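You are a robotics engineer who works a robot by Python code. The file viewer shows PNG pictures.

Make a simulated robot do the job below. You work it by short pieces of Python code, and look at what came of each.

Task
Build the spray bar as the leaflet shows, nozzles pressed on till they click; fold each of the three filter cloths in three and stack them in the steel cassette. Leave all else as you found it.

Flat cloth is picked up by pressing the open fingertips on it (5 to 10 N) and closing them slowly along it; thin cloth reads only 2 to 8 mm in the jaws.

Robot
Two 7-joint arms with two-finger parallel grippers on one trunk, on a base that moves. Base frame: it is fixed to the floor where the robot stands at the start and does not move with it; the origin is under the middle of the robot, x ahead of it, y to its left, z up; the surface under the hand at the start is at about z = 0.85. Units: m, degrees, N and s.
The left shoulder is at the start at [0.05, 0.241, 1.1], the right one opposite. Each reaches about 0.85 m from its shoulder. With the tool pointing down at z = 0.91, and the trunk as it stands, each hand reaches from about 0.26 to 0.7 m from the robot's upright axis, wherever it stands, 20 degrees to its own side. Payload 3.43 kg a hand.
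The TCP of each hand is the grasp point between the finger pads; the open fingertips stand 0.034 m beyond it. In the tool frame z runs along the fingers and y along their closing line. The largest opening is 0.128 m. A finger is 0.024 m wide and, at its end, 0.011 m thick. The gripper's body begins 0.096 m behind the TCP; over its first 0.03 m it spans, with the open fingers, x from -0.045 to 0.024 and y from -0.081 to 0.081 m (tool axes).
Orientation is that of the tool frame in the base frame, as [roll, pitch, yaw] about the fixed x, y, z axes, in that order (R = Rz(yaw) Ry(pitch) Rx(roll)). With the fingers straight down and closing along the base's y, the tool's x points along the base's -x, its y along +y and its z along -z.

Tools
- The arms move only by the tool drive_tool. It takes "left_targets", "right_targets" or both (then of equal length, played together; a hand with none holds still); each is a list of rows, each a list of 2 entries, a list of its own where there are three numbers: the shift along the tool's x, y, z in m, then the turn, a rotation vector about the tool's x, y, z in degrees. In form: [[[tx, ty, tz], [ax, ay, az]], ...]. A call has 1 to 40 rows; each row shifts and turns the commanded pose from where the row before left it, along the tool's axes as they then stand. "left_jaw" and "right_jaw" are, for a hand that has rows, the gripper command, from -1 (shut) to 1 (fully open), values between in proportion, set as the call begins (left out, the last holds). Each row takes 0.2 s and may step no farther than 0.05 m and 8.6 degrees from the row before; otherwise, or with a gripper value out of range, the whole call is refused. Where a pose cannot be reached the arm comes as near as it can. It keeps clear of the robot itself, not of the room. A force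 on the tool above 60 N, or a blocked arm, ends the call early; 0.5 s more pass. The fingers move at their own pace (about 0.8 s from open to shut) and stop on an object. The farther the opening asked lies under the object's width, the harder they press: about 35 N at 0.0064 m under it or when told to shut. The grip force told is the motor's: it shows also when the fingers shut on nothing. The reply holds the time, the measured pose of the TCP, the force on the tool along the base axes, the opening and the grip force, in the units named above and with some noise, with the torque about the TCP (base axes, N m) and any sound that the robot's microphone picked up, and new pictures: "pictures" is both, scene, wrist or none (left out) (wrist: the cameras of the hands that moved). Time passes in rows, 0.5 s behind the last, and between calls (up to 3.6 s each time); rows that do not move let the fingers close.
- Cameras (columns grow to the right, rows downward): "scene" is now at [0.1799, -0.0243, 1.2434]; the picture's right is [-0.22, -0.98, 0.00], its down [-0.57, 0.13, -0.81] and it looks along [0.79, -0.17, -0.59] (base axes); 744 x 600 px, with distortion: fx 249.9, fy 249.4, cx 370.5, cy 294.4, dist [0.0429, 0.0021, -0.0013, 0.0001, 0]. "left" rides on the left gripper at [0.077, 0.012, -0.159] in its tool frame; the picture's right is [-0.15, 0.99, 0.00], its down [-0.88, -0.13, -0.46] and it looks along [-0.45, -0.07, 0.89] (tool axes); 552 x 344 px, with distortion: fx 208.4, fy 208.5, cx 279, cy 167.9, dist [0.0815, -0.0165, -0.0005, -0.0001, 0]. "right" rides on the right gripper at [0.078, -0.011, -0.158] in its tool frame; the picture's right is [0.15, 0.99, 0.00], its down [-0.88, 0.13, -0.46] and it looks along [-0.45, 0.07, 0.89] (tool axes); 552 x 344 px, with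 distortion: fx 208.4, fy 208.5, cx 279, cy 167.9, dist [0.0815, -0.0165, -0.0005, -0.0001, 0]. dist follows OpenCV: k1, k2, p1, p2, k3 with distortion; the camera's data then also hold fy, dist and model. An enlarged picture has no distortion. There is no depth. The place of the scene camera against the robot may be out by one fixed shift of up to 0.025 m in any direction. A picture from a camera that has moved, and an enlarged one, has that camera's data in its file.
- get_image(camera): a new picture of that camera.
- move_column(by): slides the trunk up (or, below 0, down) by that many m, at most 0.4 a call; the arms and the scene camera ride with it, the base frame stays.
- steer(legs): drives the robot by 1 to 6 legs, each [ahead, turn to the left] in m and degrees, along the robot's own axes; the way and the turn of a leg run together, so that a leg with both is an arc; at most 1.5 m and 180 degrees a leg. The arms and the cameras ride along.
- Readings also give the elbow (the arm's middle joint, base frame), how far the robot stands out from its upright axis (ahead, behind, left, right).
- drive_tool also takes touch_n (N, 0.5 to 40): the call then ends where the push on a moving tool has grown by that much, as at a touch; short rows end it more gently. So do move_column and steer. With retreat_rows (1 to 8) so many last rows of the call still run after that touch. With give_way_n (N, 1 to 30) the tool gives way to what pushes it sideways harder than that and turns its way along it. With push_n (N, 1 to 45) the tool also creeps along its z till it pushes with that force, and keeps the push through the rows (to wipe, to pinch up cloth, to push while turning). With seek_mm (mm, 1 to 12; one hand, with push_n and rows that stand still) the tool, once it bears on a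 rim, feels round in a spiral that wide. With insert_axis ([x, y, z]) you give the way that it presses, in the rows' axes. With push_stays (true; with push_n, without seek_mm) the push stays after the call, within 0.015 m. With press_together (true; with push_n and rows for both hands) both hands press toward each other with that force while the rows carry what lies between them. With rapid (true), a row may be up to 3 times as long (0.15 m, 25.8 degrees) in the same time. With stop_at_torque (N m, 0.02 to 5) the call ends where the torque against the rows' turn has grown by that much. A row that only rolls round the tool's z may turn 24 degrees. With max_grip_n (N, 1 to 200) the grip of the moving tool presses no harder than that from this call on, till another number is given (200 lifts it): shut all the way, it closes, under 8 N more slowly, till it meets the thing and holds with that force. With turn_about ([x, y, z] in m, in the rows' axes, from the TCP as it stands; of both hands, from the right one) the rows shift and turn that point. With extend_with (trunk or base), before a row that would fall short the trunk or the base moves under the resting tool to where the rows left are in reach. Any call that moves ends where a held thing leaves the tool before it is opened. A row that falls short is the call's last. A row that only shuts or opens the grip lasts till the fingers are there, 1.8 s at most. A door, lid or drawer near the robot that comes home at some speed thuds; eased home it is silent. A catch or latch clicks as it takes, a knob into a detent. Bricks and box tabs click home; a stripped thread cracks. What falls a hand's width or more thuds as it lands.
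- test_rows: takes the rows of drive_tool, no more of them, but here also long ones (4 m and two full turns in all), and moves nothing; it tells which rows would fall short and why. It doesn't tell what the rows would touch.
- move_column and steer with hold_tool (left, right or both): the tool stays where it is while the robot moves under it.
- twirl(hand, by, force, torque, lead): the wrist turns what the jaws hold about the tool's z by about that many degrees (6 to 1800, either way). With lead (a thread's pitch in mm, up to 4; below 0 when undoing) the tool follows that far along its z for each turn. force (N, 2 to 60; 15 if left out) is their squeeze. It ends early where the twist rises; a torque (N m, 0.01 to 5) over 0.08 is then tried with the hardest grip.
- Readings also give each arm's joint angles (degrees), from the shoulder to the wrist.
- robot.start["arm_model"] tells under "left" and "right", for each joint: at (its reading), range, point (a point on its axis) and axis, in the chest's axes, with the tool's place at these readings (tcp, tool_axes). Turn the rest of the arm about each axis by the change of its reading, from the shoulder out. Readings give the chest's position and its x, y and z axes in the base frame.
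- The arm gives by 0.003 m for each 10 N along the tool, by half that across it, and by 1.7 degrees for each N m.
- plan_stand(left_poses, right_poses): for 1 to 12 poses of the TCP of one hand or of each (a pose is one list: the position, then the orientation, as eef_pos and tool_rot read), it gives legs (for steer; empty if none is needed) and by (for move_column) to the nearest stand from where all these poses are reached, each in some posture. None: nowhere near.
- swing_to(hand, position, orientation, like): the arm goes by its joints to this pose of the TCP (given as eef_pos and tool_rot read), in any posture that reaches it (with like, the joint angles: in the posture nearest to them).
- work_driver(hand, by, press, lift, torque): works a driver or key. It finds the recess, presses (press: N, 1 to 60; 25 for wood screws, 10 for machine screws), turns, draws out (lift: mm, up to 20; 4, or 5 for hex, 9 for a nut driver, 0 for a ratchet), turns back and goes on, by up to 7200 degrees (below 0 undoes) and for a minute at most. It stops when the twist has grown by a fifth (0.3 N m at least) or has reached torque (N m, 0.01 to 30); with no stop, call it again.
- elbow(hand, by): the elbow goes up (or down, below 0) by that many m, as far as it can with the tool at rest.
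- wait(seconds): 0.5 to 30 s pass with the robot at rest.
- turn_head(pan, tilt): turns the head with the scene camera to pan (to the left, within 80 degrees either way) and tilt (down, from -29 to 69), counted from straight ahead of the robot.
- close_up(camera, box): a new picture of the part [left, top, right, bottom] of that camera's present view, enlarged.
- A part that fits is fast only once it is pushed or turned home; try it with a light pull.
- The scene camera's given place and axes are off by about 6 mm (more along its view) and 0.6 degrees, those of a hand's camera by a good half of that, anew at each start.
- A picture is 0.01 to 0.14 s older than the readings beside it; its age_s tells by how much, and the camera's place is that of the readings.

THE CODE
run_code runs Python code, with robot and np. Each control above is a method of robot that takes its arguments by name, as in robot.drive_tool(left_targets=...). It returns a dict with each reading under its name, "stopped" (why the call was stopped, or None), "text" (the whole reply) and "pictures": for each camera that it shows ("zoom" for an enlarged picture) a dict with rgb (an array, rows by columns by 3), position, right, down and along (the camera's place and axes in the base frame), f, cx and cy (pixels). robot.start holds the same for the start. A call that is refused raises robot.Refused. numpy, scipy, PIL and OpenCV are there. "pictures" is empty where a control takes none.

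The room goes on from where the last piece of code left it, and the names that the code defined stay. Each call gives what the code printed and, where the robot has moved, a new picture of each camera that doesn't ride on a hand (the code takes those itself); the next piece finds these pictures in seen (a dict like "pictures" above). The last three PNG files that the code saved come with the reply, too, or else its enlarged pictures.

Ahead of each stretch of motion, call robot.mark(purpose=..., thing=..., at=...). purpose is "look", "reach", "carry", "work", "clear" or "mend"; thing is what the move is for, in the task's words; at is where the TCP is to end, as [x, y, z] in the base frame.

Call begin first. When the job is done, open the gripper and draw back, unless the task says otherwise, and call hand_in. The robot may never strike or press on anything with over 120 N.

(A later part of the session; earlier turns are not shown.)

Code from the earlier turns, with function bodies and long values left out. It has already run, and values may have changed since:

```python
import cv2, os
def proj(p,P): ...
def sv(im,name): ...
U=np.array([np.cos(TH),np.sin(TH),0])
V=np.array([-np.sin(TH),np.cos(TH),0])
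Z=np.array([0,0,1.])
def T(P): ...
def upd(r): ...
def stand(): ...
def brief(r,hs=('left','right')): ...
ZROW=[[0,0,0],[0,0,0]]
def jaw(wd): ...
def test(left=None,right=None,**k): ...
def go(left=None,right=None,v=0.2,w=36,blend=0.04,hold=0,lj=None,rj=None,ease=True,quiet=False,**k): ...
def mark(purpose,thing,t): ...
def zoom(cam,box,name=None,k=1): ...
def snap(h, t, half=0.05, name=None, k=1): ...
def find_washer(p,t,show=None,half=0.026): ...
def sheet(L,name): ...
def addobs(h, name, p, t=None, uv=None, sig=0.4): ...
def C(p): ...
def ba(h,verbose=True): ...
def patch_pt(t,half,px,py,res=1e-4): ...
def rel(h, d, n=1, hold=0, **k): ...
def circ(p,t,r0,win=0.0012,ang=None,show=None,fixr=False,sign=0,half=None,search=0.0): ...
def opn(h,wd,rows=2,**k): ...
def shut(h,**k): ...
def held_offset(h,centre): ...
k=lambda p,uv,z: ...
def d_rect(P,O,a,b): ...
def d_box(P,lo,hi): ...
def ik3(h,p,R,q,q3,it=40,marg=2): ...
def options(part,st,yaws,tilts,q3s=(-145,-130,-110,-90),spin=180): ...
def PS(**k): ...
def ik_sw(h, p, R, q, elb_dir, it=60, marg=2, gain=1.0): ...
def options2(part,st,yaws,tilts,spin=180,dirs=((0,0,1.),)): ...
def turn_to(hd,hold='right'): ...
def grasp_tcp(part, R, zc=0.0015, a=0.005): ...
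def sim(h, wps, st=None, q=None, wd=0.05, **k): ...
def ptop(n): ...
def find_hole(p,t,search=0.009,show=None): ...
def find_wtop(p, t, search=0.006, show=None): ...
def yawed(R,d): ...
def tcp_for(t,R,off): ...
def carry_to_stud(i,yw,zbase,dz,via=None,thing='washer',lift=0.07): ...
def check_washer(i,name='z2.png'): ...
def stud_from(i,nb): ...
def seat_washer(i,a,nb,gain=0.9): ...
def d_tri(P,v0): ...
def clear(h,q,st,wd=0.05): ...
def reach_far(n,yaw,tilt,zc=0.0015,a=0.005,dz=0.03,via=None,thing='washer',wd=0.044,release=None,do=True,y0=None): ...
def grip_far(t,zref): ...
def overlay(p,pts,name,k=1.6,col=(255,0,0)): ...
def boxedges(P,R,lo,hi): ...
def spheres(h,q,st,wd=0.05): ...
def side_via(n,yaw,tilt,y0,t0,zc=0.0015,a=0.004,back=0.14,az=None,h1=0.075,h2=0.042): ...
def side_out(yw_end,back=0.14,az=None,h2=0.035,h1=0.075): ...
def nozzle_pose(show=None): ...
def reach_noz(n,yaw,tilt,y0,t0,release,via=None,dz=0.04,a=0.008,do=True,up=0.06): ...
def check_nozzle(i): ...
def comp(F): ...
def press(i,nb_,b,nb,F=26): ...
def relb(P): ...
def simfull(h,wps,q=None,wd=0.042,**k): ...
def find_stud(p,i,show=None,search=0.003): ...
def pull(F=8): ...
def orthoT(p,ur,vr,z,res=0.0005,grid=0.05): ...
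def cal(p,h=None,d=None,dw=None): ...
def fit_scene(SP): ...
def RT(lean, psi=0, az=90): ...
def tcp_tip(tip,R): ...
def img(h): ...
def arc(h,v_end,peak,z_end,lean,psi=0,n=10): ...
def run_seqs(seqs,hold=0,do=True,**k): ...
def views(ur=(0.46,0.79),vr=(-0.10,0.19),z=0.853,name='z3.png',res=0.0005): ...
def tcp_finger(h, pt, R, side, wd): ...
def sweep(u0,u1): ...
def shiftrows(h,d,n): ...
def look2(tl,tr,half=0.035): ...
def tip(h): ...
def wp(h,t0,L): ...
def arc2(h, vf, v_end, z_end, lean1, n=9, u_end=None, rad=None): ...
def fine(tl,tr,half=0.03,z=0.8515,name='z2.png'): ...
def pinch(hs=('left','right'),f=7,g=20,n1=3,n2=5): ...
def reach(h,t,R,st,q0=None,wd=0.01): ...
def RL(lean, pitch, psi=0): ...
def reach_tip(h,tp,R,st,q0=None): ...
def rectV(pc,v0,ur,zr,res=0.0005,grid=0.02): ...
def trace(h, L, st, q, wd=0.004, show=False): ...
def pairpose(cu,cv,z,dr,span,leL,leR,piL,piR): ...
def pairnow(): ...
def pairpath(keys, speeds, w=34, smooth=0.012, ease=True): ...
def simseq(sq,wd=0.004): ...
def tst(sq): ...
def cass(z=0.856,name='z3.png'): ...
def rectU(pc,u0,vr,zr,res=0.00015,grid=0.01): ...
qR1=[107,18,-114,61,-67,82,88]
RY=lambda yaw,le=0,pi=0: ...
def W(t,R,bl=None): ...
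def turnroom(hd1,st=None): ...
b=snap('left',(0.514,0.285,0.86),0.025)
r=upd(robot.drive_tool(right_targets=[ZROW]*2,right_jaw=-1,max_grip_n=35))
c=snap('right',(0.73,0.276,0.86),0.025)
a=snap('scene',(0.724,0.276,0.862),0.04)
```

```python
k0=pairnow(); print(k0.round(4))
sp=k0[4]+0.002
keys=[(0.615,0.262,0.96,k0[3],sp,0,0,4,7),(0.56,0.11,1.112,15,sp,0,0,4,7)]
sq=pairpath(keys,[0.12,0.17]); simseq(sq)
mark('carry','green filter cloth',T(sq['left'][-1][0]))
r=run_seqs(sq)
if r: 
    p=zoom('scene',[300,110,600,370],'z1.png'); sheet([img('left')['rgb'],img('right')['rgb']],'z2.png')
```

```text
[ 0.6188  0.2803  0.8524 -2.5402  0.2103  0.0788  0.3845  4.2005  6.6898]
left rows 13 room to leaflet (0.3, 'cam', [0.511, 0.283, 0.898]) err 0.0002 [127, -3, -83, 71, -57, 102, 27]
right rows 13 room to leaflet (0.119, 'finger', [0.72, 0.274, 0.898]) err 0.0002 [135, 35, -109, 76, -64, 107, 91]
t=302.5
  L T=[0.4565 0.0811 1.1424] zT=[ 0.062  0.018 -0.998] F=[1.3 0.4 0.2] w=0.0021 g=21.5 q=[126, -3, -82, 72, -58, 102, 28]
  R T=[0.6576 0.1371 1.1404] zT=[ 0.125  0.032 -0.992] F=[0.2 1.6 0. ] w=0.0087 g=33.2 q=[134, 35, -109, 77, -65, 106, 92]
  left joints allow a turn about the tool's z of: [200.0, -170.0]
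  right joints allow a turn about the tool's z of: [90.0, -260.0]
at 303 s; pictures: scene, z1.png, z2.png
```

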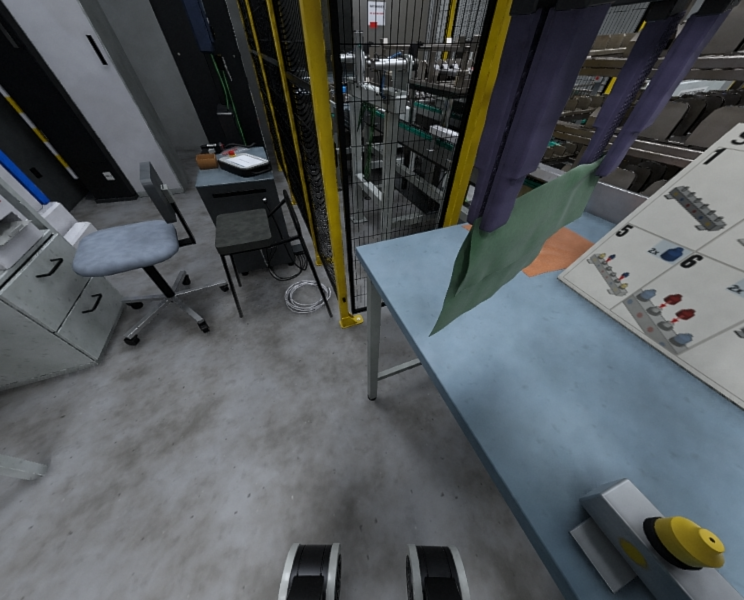

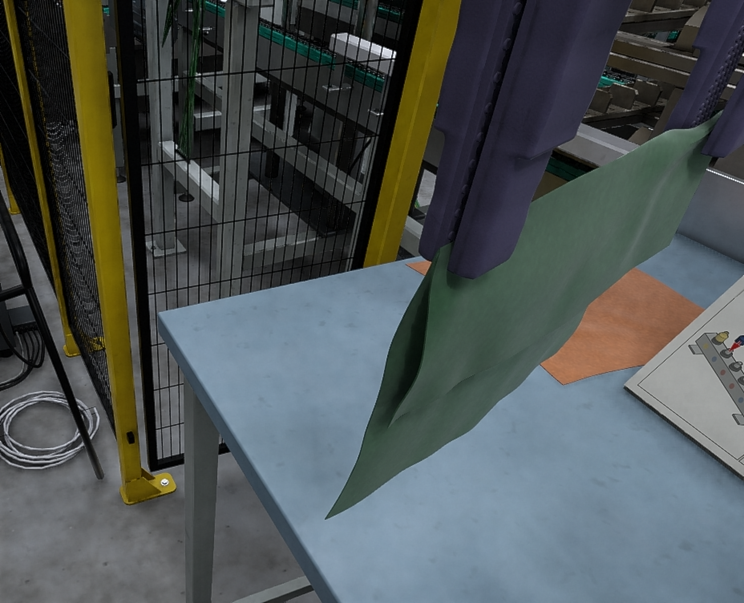

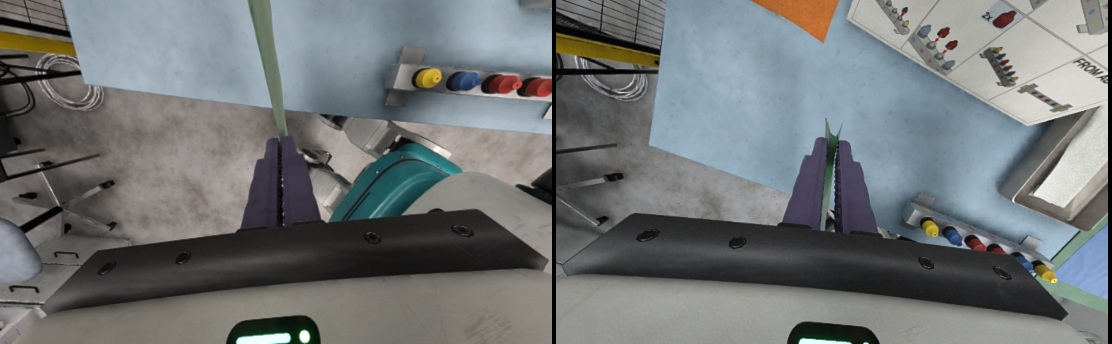

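```python
def rectPair(pc,zr=(0.92,1.15),res=0.0005,grid=0.02,off=0.0):
    k=pairnow(); d=np.array([np.cos(np.radians(k[3])),np.sin(np.radians(k[3])),0]); nn=np.array([-d[1],d[0],0])
    ss=np.arange(-0.16,0.16,res); zs=np.arange(zr[1],zr[0],-res); A,Bv=np.meshgrid(zs,ss,indexing='ij')
    Pt=np.array([k[0],k[1],0])+off*nn+Bv.ravel()[:,None]*d+A.ravel()[:,None]*np.array([0,0,1.])
    uv=proj(pc,Pt[:,0:1]*U+Pt[:,1:2]*V+Pt[:,2:3]*Z).astype(np.float32)
    im=cv2.remap(np.ascontiguousarray(pc['rgb']).astype(np.uint8),uv[:,0].reshape(A.shape),uv[:,1].reshape(A.shape),cv2.INTER_CUBIC)
    im=np.clip(im.astype(float)*1.5,0,255).astype(np.uint8); ov=im.copy()
    for z in np.arange(np.ceil(zr[0]/grid)*grid,zr[1],grid): i=int((zr[1]-z)/res); cv2.line(ov,(0,i),(im.shape[1],i),(255,255,0),1); cv2.putText(im,'%.2f'%z,(2,i-2),0,0.4,(255,0,0),1)
    return cv2.addWeighted(ov,0.25,im,0.75,0)
print(pairnow().round(4), turnroom(-2))
mark('carry','green filter cloth',(0.6,-0.3,1.14))
r=turn_to(-1.7,hold=None)
p=C(zoom('scene',[380,120,660,380],'z1.png')); sv(rectPair(p),'z2.png'); print(pairnow().round(4))
```

```text
[ 0.5602  0.11    1.1076 15.5423  0.211   0.065  -0.1312  3.7008  7.3995] (0.124, 'leaflet', 'finger', 'right', 24)
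t=306.9
  R T=[ 0.7299 -0.4818  1.1398] zT=[ 0.074 -0.103 -0.992] F=[1.2 0.9 0.2] w=0.0024 g=10.9 q=[134, 35, -109, 77, -65, 106, 92]
  stand [ 0.2415 -0.225  -0.2     1.1027] took 4.4 [0.55, 0.28, 0.29, 0.48]
[  0.6692  -0.4011   1.107  -53.1062   0.2108  -0.0394  -0.15     3.7998   7.2991]
at 307 s; pictures: scene, z1.png, z2.png
```

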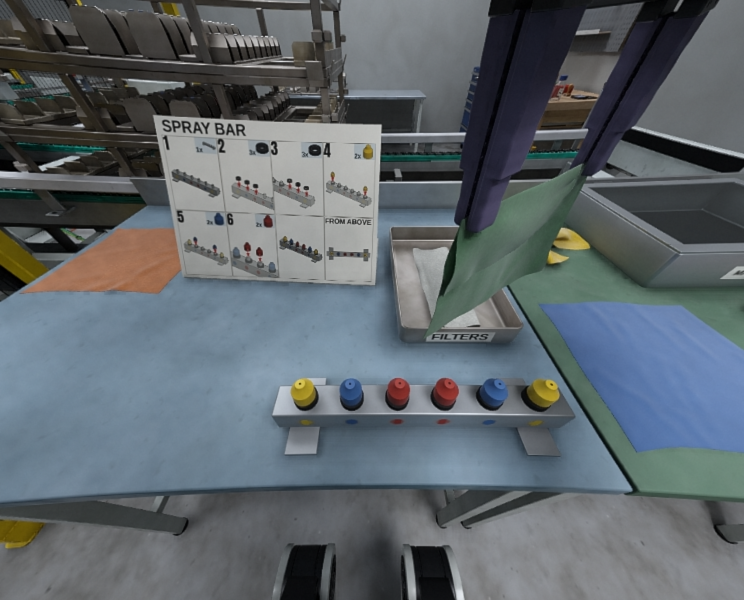

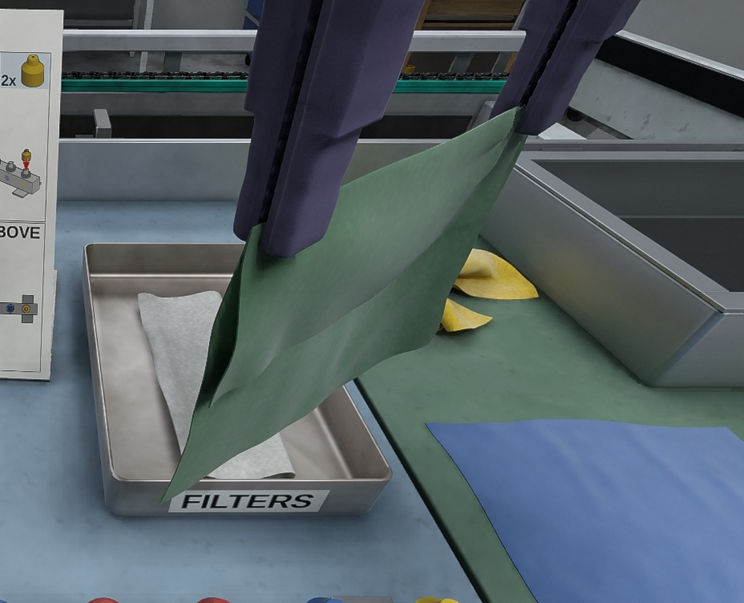

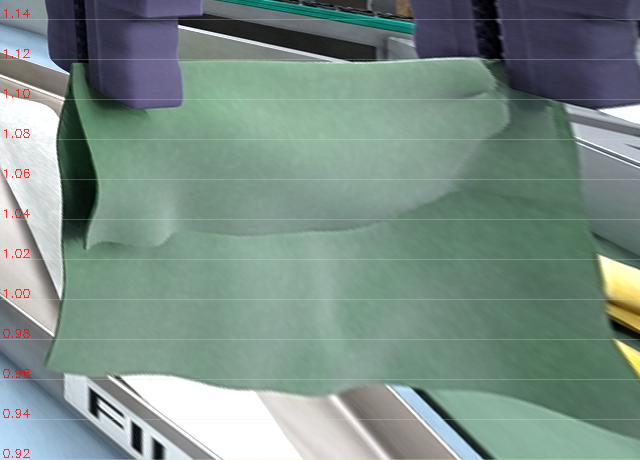

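```python
t=tip('right'); c=snap('right',t+[0,0,-0.02],0.05); t2=tip('left'); b=snap('left',t2+[0.02,-0.03,-0.02],0.06)
sheet([np.clip(x['rgb'].astype(float)*1.5,0,255).astype(np.uint8) for x in (b,c)],'z2.png')
a=zoom('scene',[520,150,620,300]); sv(np.clip(a['rgb'].astype(float)*1.8,0,255).astype(np.uint8),'z1.png')
```

```text
at 308 s; pictures: z2.png, z1.png
```

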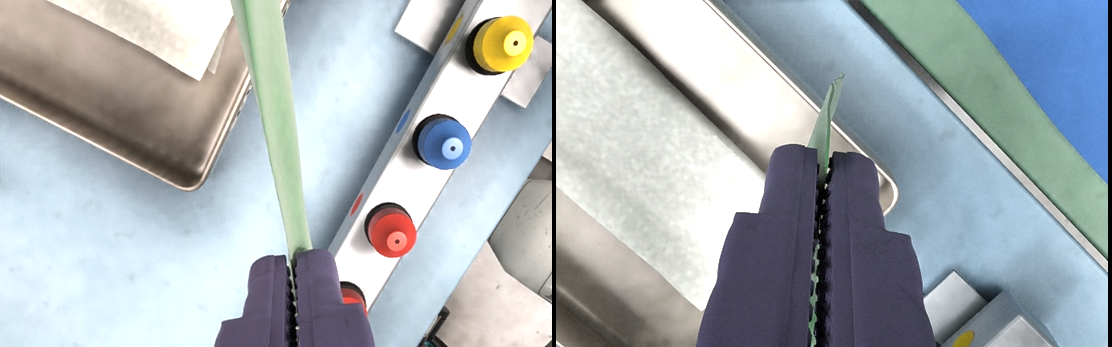

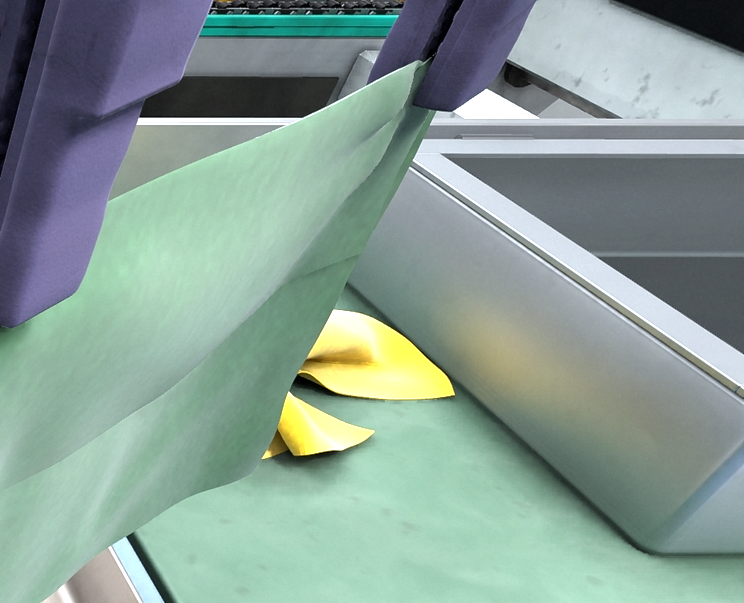

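```python
sp=0.2105; cu=0.810
def greenkeys(leL0,piL,piR0,piR,leL1):
    return [(cu,-0.418,1.065,0,sp,leL0,4,piL,piR0),(cu,-0.417,1.026,0,sp,leL0,4,piL,piR0),(cu,-0.342,0.951,0,sp,leL0,5,piL,piR),
            (cu,-0.338,0.937,0,sp,leL0,5,piL,piR),(cu,-0.375,0.902,0,sp,(leL0+leL1)/2,8,piL,piR-1),(cu,-0.404,0.878,0,sp,leL1,10,piL,piR-2)]
for a in ((-8,4,12,11,-2),(-10,4,12,11,0),(-12,6,13,12,-3),(-10,8,12,11,-2)):
    sq=pairpath(greenkeys(*a),[0.14,0.08,0.07,0.05,0.06,0.05]); print(a,tst(sq)[:300])
simseq(sq)
```

```text
(-8, 4, 12, 11, -2) left hand would fall short: row 6, 7, 8, 9 (row 6: the arm would meet the robot's body; short by 0.01 m and 3.0 degrees; no clear posture reaches the last pose from here; it does with the base 0.1 m ahead and 0.0 to the left; it does with the tool turned by [2.0, -15.0, 1.0] degrees about the base a
(-10, 4, 12, 11, 0) left hand would fall short: row 7, 8, 9 (row 7: the arm would meet the robot's body; short by 0.017 m and 6.0 degrees; no clear posture reaches the last pose from here; it does with the tool turned by [-9.0, -12.0, -1.0] degrees about the base axes; with extend_with the robot looks for a place from 
(-12, 6, 13, 12, -3) left hand would fall short: row 8, 9 (row 8: the arm would meet the robot's body; short by 0.021 m and 6.0 degrees; no clear posture reaches the last pose from here; it does with the base 0.1 m ahead and 0.0 to the left; it does with the tool turned by [2.0, -15.0, 1.0] degrees about the base axes; 
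(-10, 8, 12, 11, -2) left hand would fall short: row 7, 8, 9 (row 7: the arm would meet the robot's body; short by 0.006 m and 2.0 degrees; no clear posture reaches the last pose from here; it does with the base 0.1 m ahead and 0.0 to the left; it does with the tool turned by [2.0, -15.0, 1.0] degrees about the base axe
left rows 29 room to leaflet (0.152, 'finger', [0.7, -0.341, 0.963]) err 0.0001 [108, -21, -107, 56, -70, 77, 74]
right rows 29 room to leaflet (0.04, 'body', [0.909, -0.343, 0.971]) err 0.0002 [98, 18, -103, 42, -71, 77, 21]
at 308 s; pictures: scene
```

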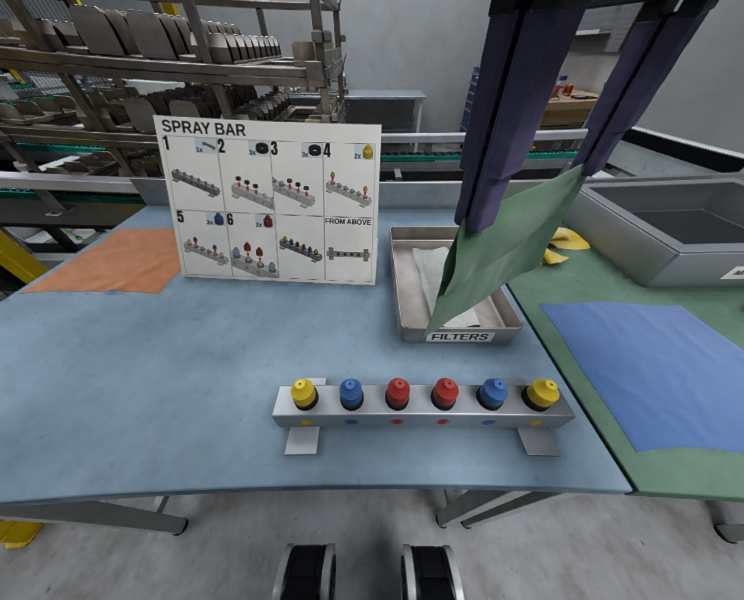

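```python
def greenkeys2(v0,leL0,piL0,leL1,piL1):
    return [(cu,v0,1.075,0,sp,leL0,4,piL0,13),(cu,-0.417,1.026,0,sp,leL0,4,piL0,12),(cu,-0.342,0.951,0,sp,-8,5,piL1,11),
            (cu,-0.338,0.937,0,sp,-8,5,piL1,11),(cu,-0.375,0.902,0,sp,(-8+leL1)/2,8,piL1,10),(cu,-0.404,0.878,0,sp,leL1,10,piL1,9)]
import re
for a in ((-0.39,-14,8,-4,6),(-0.38,-14,12,-4,6),(-0.40,-18,10,-6,8),(-0.385,-16,10,-8,5),(-0.39,-18,14,-3,10),(-0.39,-18,6,-8,8)):
    sq=pairpath(greenkeys2(*a),[0.14,0.08,0.07,0.05,0.06,0.05]); print(a,len(sq['left']),tst(sq)[:170])
```

```text
(-0.39, -14, 8, -4, 6) 30 left hand would fall short: row 29 (row 29: the arm would meet the robot's body; short by 0.007 m and 0.0 degrees; no clear posture reaches the last pose from here; it do
(-0.38, -14, 12, -4, 6) 31 every row is in reach
(-0.4, -18, 10, -6, 8) 30 every row is in reach
(-0.385, -16, 10, -8, 5) 31 every row is in reach
(-0.39, -18, 14, -3, 10) 30 left hand would fall short: row 29 (row 29: the arm would meet the robot's body; short by 0.01 m and 1.0 degrees; no clear posture reaches the last pose from here; it doe
(-0.39, -18, 6, -8, 8) 30 every row is in reach
at 308 s; pictures: scene
```

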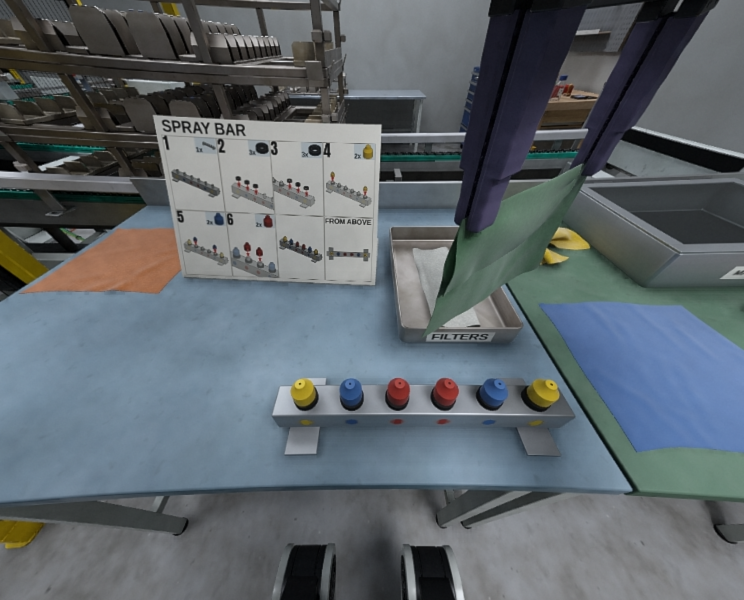

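```python
keys=[(cu,-0.39,1.075,0,sp,-17,4,8,13),(cu,-0.420,1.030,0,sp,-17,4,8,12),(cu,-0.342,0.951,0,sp,-9,5,5,11)]
full=keys+[(cu,-0.338,0.937,0,sp,-8,5,5,11),(cu,-0.375,0.902,0,sp,-8,8,5,10),(cu,-0.404,0.878,0,sp,-8,10,5,9)]
print(tst(pairpath(full,[0.14,0.06,0.07,0.05,0.06,0.05])))
sq=pairpath(keys,[0.14,0.06,0.07]); simseq(sq)
mark('carry','green filter cloth',T(sq['right'][-1][0]))
r=run_seqs(sq)
def prof(vc=-0.38,u0=0.684):
    a=snap('scene',(0.70,vc,0.89),0.065); b=snap('left',(0.72,vc,0.875),0.06); c=snap('right',(0.92,vc,0.875),0.06)
    sheet([np.clip(a['rgb'].astype(float)*1.4,0,255).astype(np.uint8),rectU(C(a),u0,(vc-0.065,vc+0.065),(0.85,0.96),res=0.00018)],'z1.png'); sheet([b['rgb'],c['rgb']],'z2.png')
if r: ps=cass(0.862); prof(-0.37)
```

```text
every row is in reach
left rows 22 room to leaflet (0.158, 'finger', [0.702, -0.337, 0.984]) err 0.0002 [114, -3, -101, 73, -66, 77, 73]
right rows 22 room to leaflet (0.045, 'body', [0.909, -0.345, 0.984]) err 0.0002 [105, 7, -104, 36, -72, 84, 27]
t=313.0
  L T=[ 0.7022 -0.3367  0.9846] zT=[ 0.087 -0.157 -0.984] F=[0.4 0.7 0.7] w=0.0021 g=21.0 q=[114, -2, -100, 73, -67, 77, 73]
  R T=[ 0.9085 -0.3445  0.9844] zT=[ 0.195  0.084 -0.977] F=[ 0.8 -1.8 -0.4] w=0.0024 g=10.4 q=[105, 7, -102, 36, -74, 84, 27]
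  left joints allow a turn about the tool's z of: [240.0, -110.0]
  right joints allow a turn about the tool's z of: [150.0, -200.0]
at 313 s; pictures: scene, z3.png, z1.png, z2.png
```

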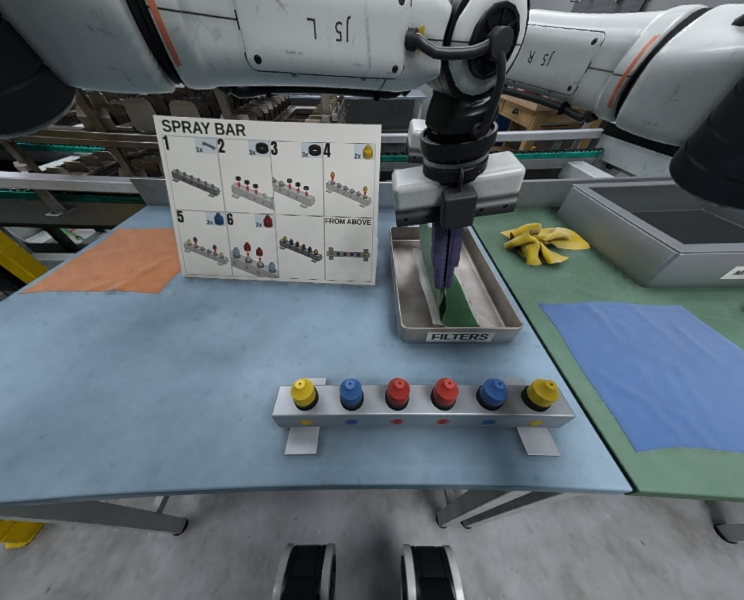

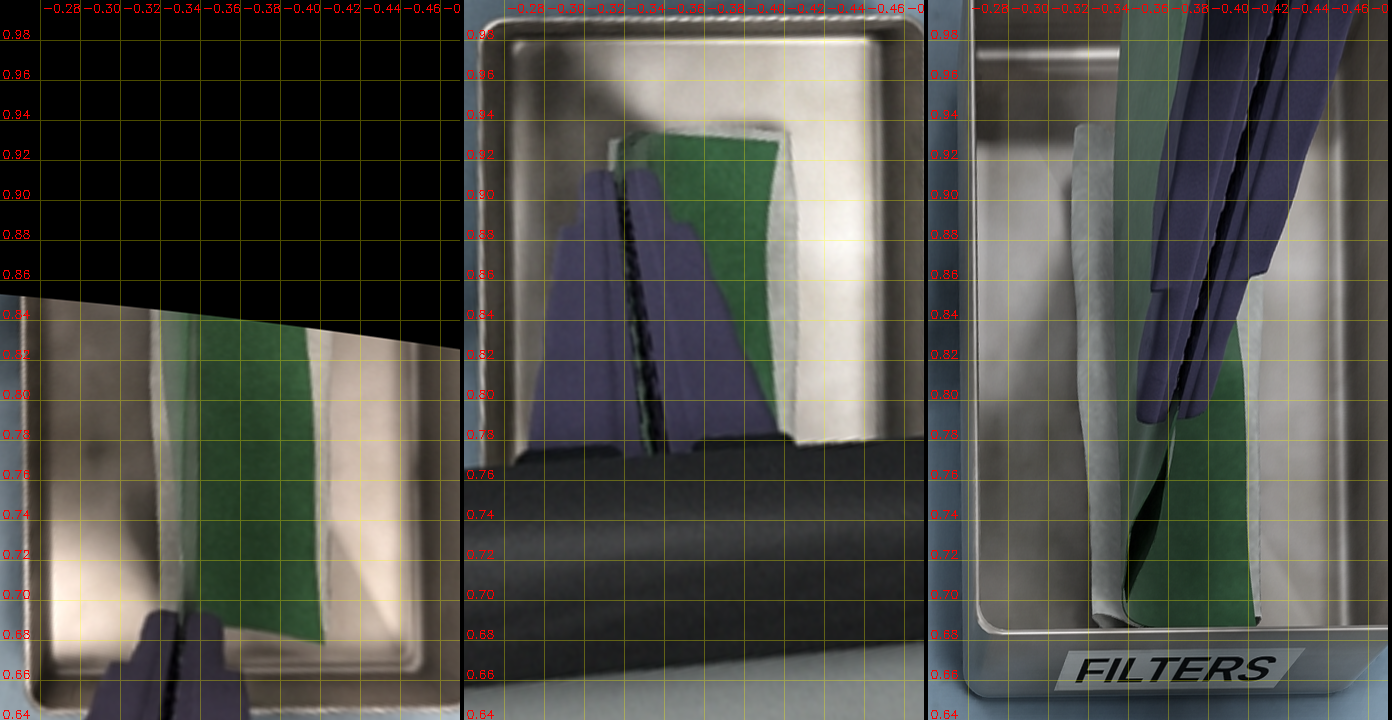

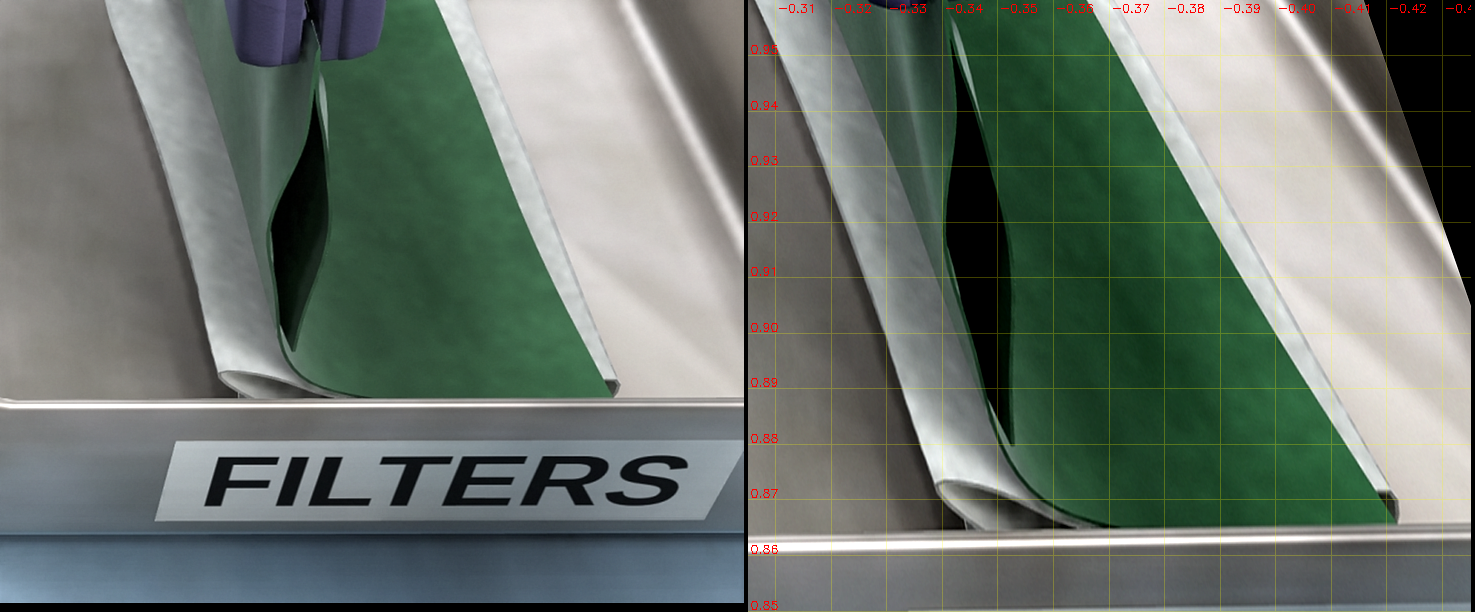

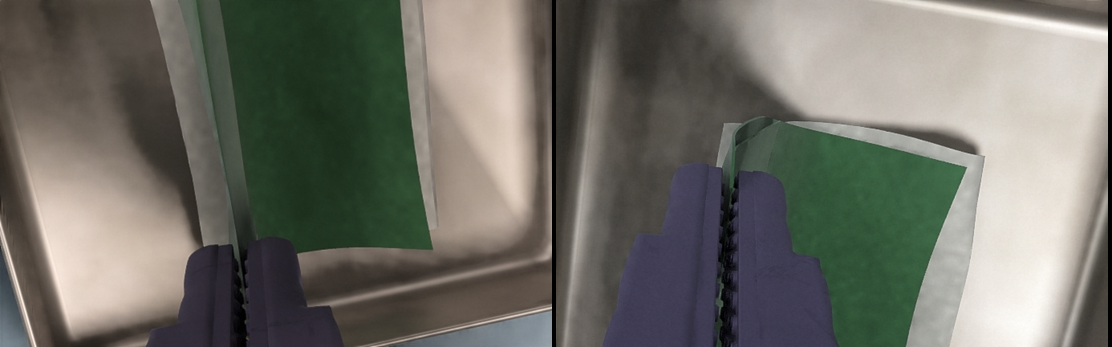

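```python
keys=[(cu,-0.335,0.940,0,sp,-7,4,4,11),(cu,-0.360,0.926,0,sp,-6,5,4,10),(cu,-0.385,0.904,0,sp,-6,7,4,10),(cu,-0.405,0.880,0,sp,-8,9,5,9)]
sq=pairpath(keys,[0.04,0.06,0.06,0.05]); simseq(sq)
mark('work','green filter cloth',T(sq['right'][-1][0]))
r=run_seqs(sq)
if r: ps=cass(0.864); prof(-0.38)
```

```text
left rows 12 room to leaflet (0.152, 'finger', [0.702, -0.338, 0.97]) err 0.0001 [106, -16, -104, 60, -70, 73, 73]
right rows 12 room to leaflet (0.037, 'body', [0.909, -0.34, 0.975]) err 0.0002 [98, 18, -102, 42, -73, 78, 21]
t=316.2
  L T=[ 0.7021 -0.4     0.9136] zT=[ 0.087 -0.134 -0.987] F=[ 1.2  0.5 -0.1] w=0.0021 g=20.5 q=[106, -16, -104, 60, -70, 74, 73]
  R T=[ 0.9101 -0.4106  0.9135] zT=[ 0.149  0.155 -0.977] F=[-0.1 -0.7  0.1] w=0.0024 g=10.5 q=[98, 17, -101, 40, -73, 79, 21]
  left joints allow a turn about the tool's z of: [240.0, -50.0]
  right joints allow a turn about the tool's z of: [150.0, -190.0]
at 316 s; pictures: scene, z3.png, z1.png, z2.png
```

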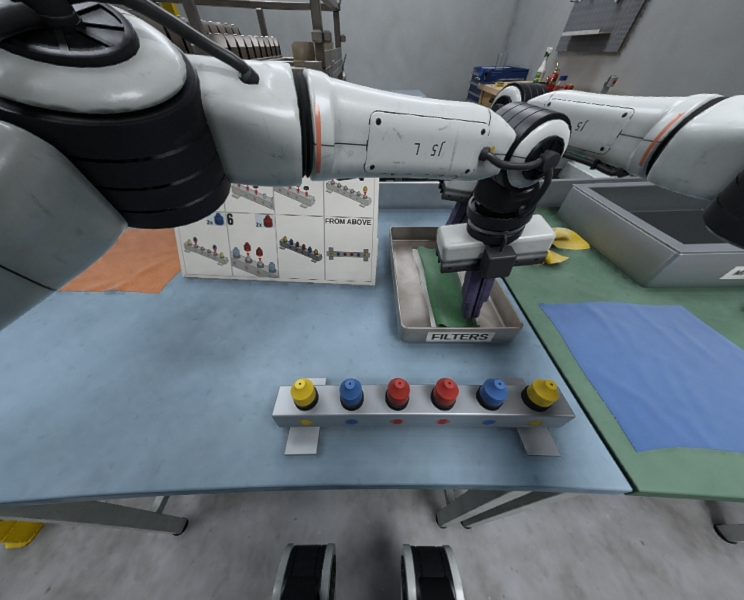

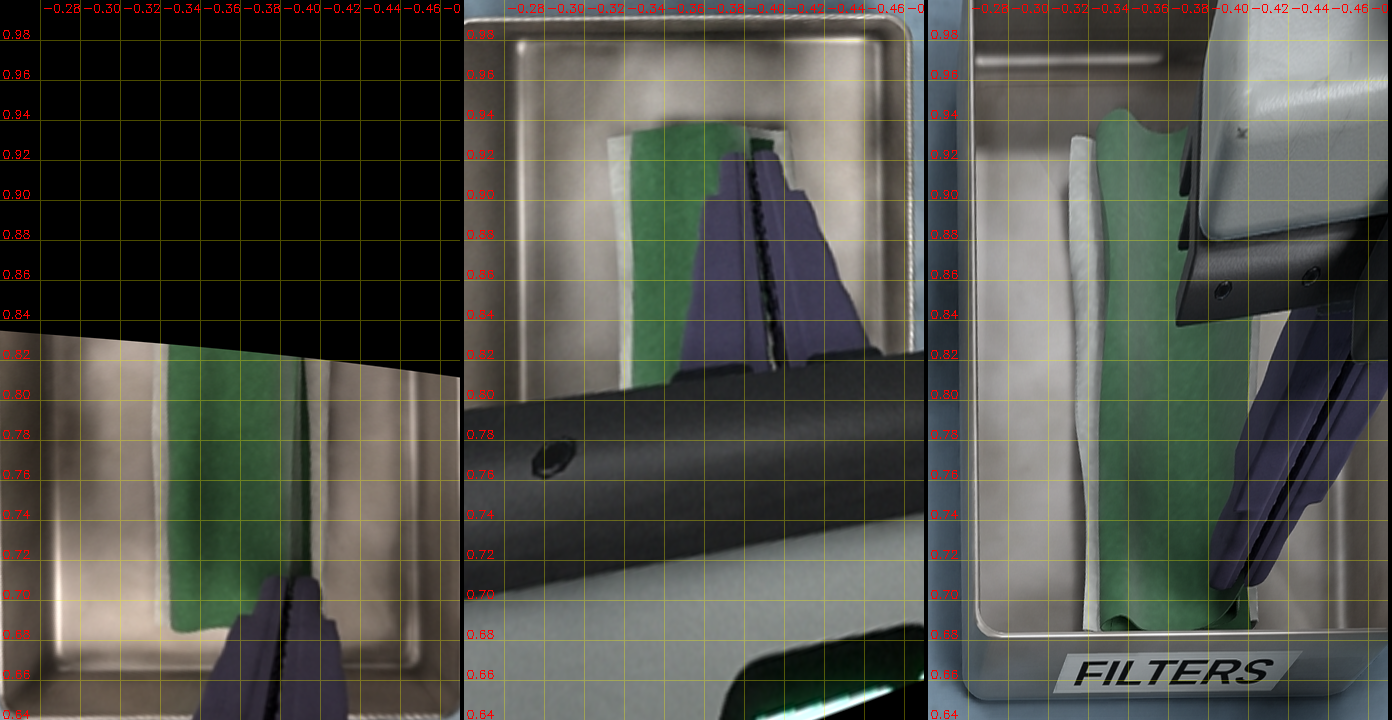

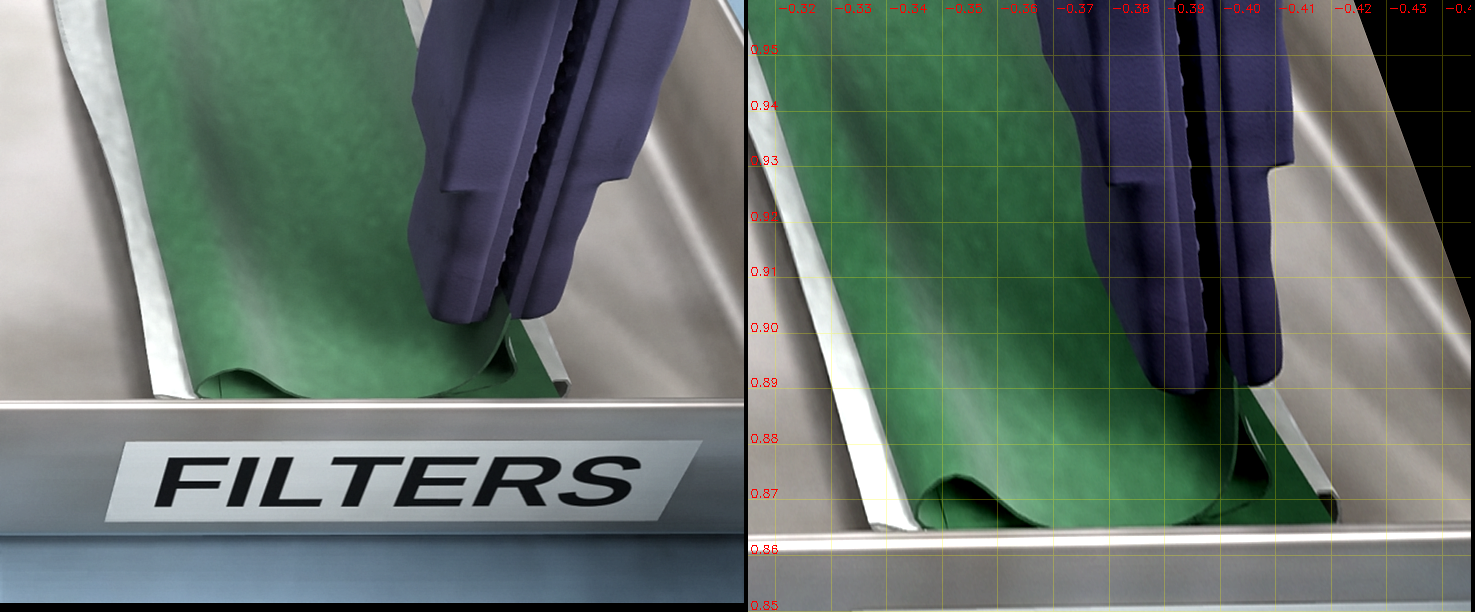

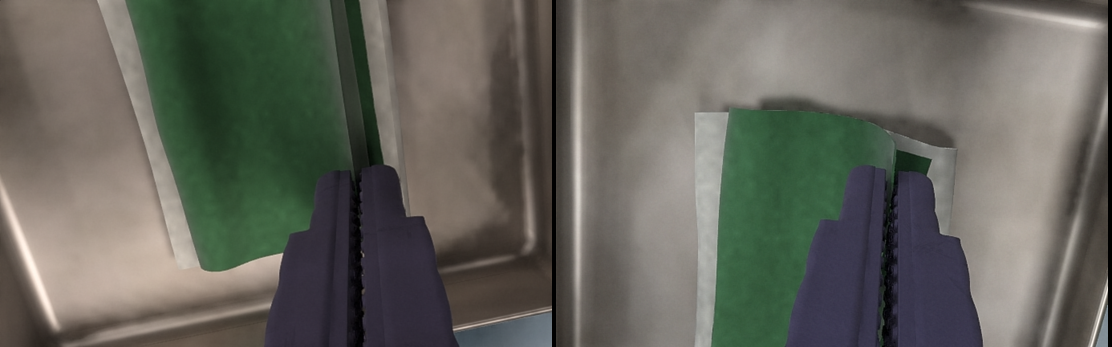

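```python
for a in ((-0.417,0.874,-8,5),(-0.417,0.874,-11,5),(-0.414,0.875,-9,3),(-0.42,0.874,-13,5)):
    sq=pairpath([(cu,a[0],a[1],0,sp,a[2],12,a[3],9)],[0.04]); print(a,tst(sq)[:160])
```

```text
(-0.417, 0.874, -8, 5) every row is in reach
(-0.417, 0.874, -11, 5) every row is in reach
(-0.414, 0.875, -9, 3) every row is in reach
(-0.42, 0.874, -13, 5) every row is in reach
at 316 s; pictures: scene
```

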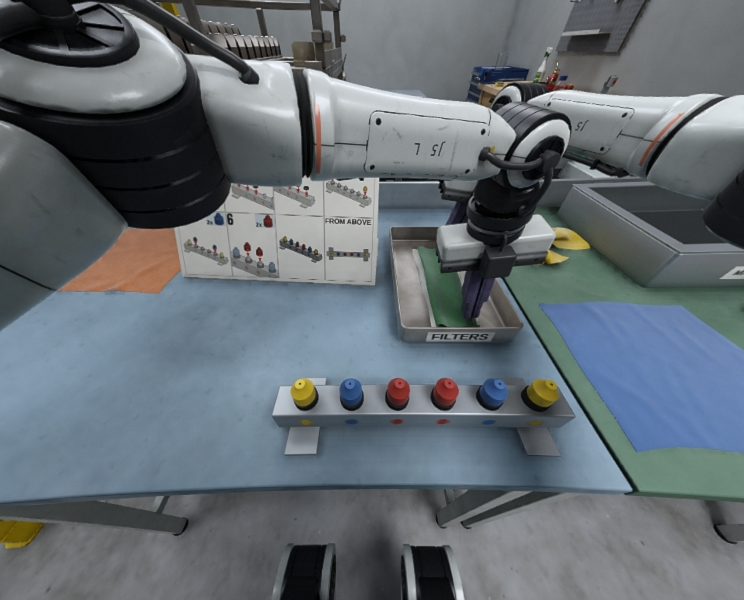

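```python
sq=pairpath([(cu,-0.415,0.875,0,sp,-8,12,5,9)],[0.04]); r=run_seqs(sq)
tl,tr=tip('left'),tip('right')
L_=[W(tl+[0,-0.007,0.012],RL(-10,5),0.008),W(tl+[0,0.0,0.055],RL(-12,5),0.03),W((0.69,-0.265,1.0),RY(-45))]
R_=[W(tr+[0,-0.010,0.012],RL(11,9),0.008),W(tr+[-0.01,-0.018,0.06],RL(8,8),0.03),W((0.715,-0.51,1.0),RY(-55))]
rr=test(L_,R_,v=0.17)
if 'every row' in rr['text']:
    mark('clear','green filter cloth',R_[-1][0])
    r=upd(robot.drive_tool(left_targets=[ZROW],right_targets=[ZROW],left_jaw=jaw(0.02),right_jaw=jaw(0.02)))
    r=go(left=L_,right=R_,v=0.17)
    ps=cass(0.864)
```

```text
t=317.2
  L T=[ 0.7011 -0.4101  0.9089] zT=[ 0.086 -0.143 -0.986] F=[1.  1.8 1.4] w=0.0021 g=21.5 q=[104, -17, -102, 58, -72, 74, 73]
  R T=[ 0.9094 -0.4215  0.9073] zT=[ 0.154  0.214 -0.965] F=[-0.  -0.1  0.2] w=0.0024 g=10.4 q=[97, 21, -100, 42, -72, 77, 19]
  left joints allow a turn about the tool's z of: [240.0, 0.0]
  right joints allow a turn about the tool's z of: [160.0, -190.0]
every row is in reach
t=320.8
  L T=[ 0.6907 -0.2651  1.0343] zT=[-0.002 -0.002 -1.   ] F=[-0.  -1.5  0.1] w=0.0201 g=0.1 q=[114, 3, -92, 73, -67, 97, 26]
  R T=[ 0.7155 -0.5102  1.0347] zT=[ 0.002 -0.    -1.   ] F=[ 1.5 -0.5 -0.4] w=0.0204 g=0.0 q=[126, 48, -110, 90, -67, 97, 94]
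  left joints allow a turn about the tool's z of: [200.0, -170.0]
  right joints allow a turn about the tool's z of: [80.0, -270.0]
at 321 s; pictures: scene, z3.png, z2.png, z1.png
```

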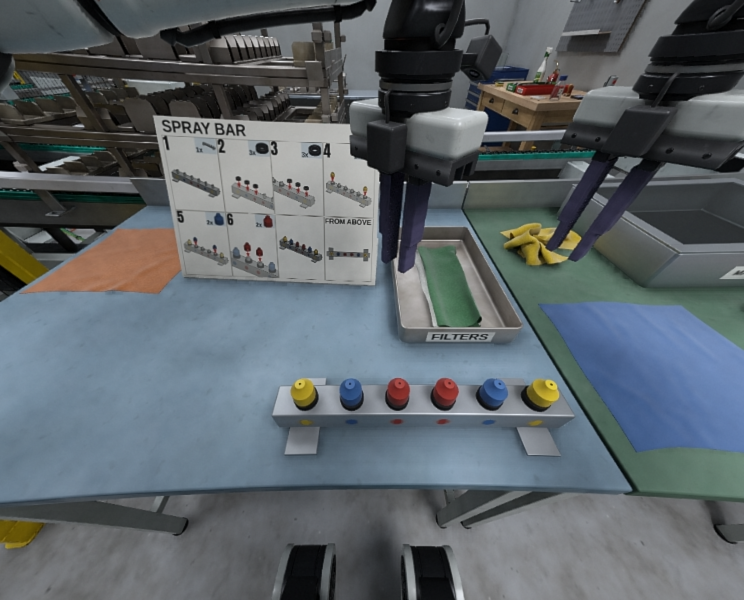

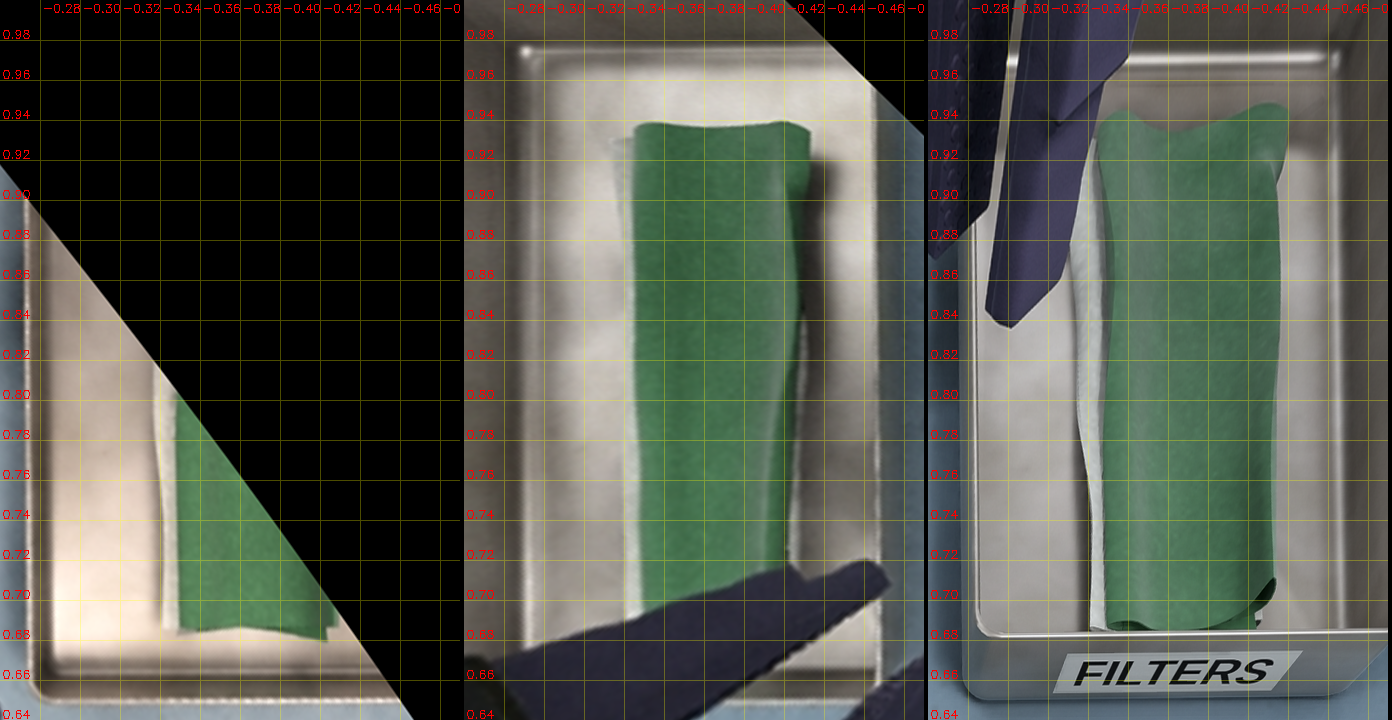

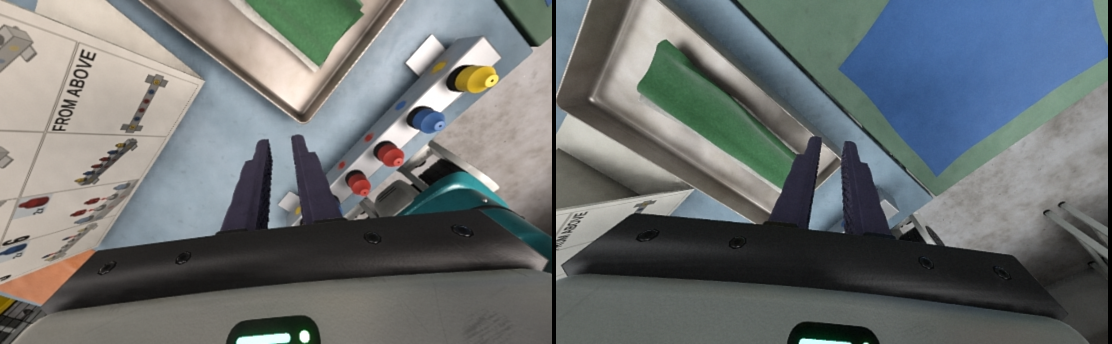

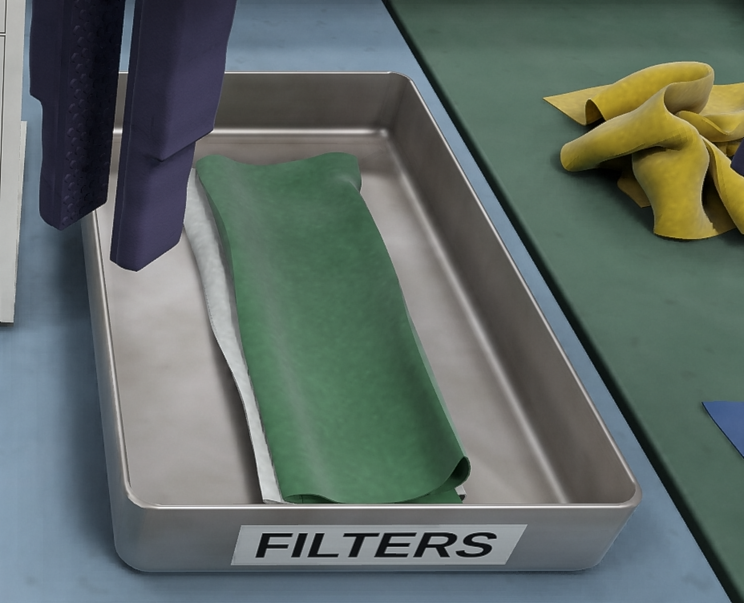

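```python
print(turnroom(70))
st=(0.2415,-0.225,70,1.10)
for yaw,pi in ((15,22),(20,22),(20,26)):
    R=RY(yaw,0,pi); q,e,d,c=reach(('right'),tcp_tip((0.82,0.325,0.855),R),R,st,qR1,0.128); print(yaw,pi,'%.4f %.3f'%(e,d),c,q.round())
mark('reach','orange filter cloth',(0.81,0.32,0.886))
r=turn_to(70.0,hold=None); brief(r)
p=C(snap('scene',(0.90,0.32,0.852),0.17,'z1.png'))
sheet([orthoT(x,(0.74,1.08),(0.16,0.48),0.852,0.0006,0.02)[0] for x in (p,C(img('right')))],'z2.png')
```

```text
(0.073, 'leaflet', 'finger', 'right', 29)
15 22 0.0002 0.607 (0.055, 'leaflet', 'finger') [  96.   12. -121.   21.  -80.   75.   65.]
20 22 0.0001 0.601 (0.055, 'leaflet', 'finger') [  98.   16. -121.   29.  -81.   73.   63.]
20 26 0.0001 0.589 (0.054, 'leaflet', 'finger') [ 100.   18. -123.   39.  -85.   70.   71.]
t=324.4
  R T=[0.6731 0.1208 1.034 ] zT=[-0.  0. -1.] F=[1.3 1.8 0.2] w=0.0204 g=0.1 q=[125, 48, -110, 90, -67, 97, 94]
  stand [ 0.2415 -0.2248 69.2     1.1029] took 3.6 [0.55, 0.28, 0.3, 0.53]
t=324.4
  L T=[0.4344 0.1829 1.0332] zT=[-0.    -0.004 -1.   ] F=[ 0.8 -0.7 -0.3] w=0.0201 g=0.1 q=[114, 3, -92, 73, -67, 97, 26]
  R T=[0.6731 0.1208 1.034 ] zT=[-0.  0. -1.] F=[1.3 1.8 0.2] w=0.0204 g=0.1 q=[125, 48, -110, 90, -67, 97, 94]
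at 324 s; pictures: scene, z1.png, z2.png
```

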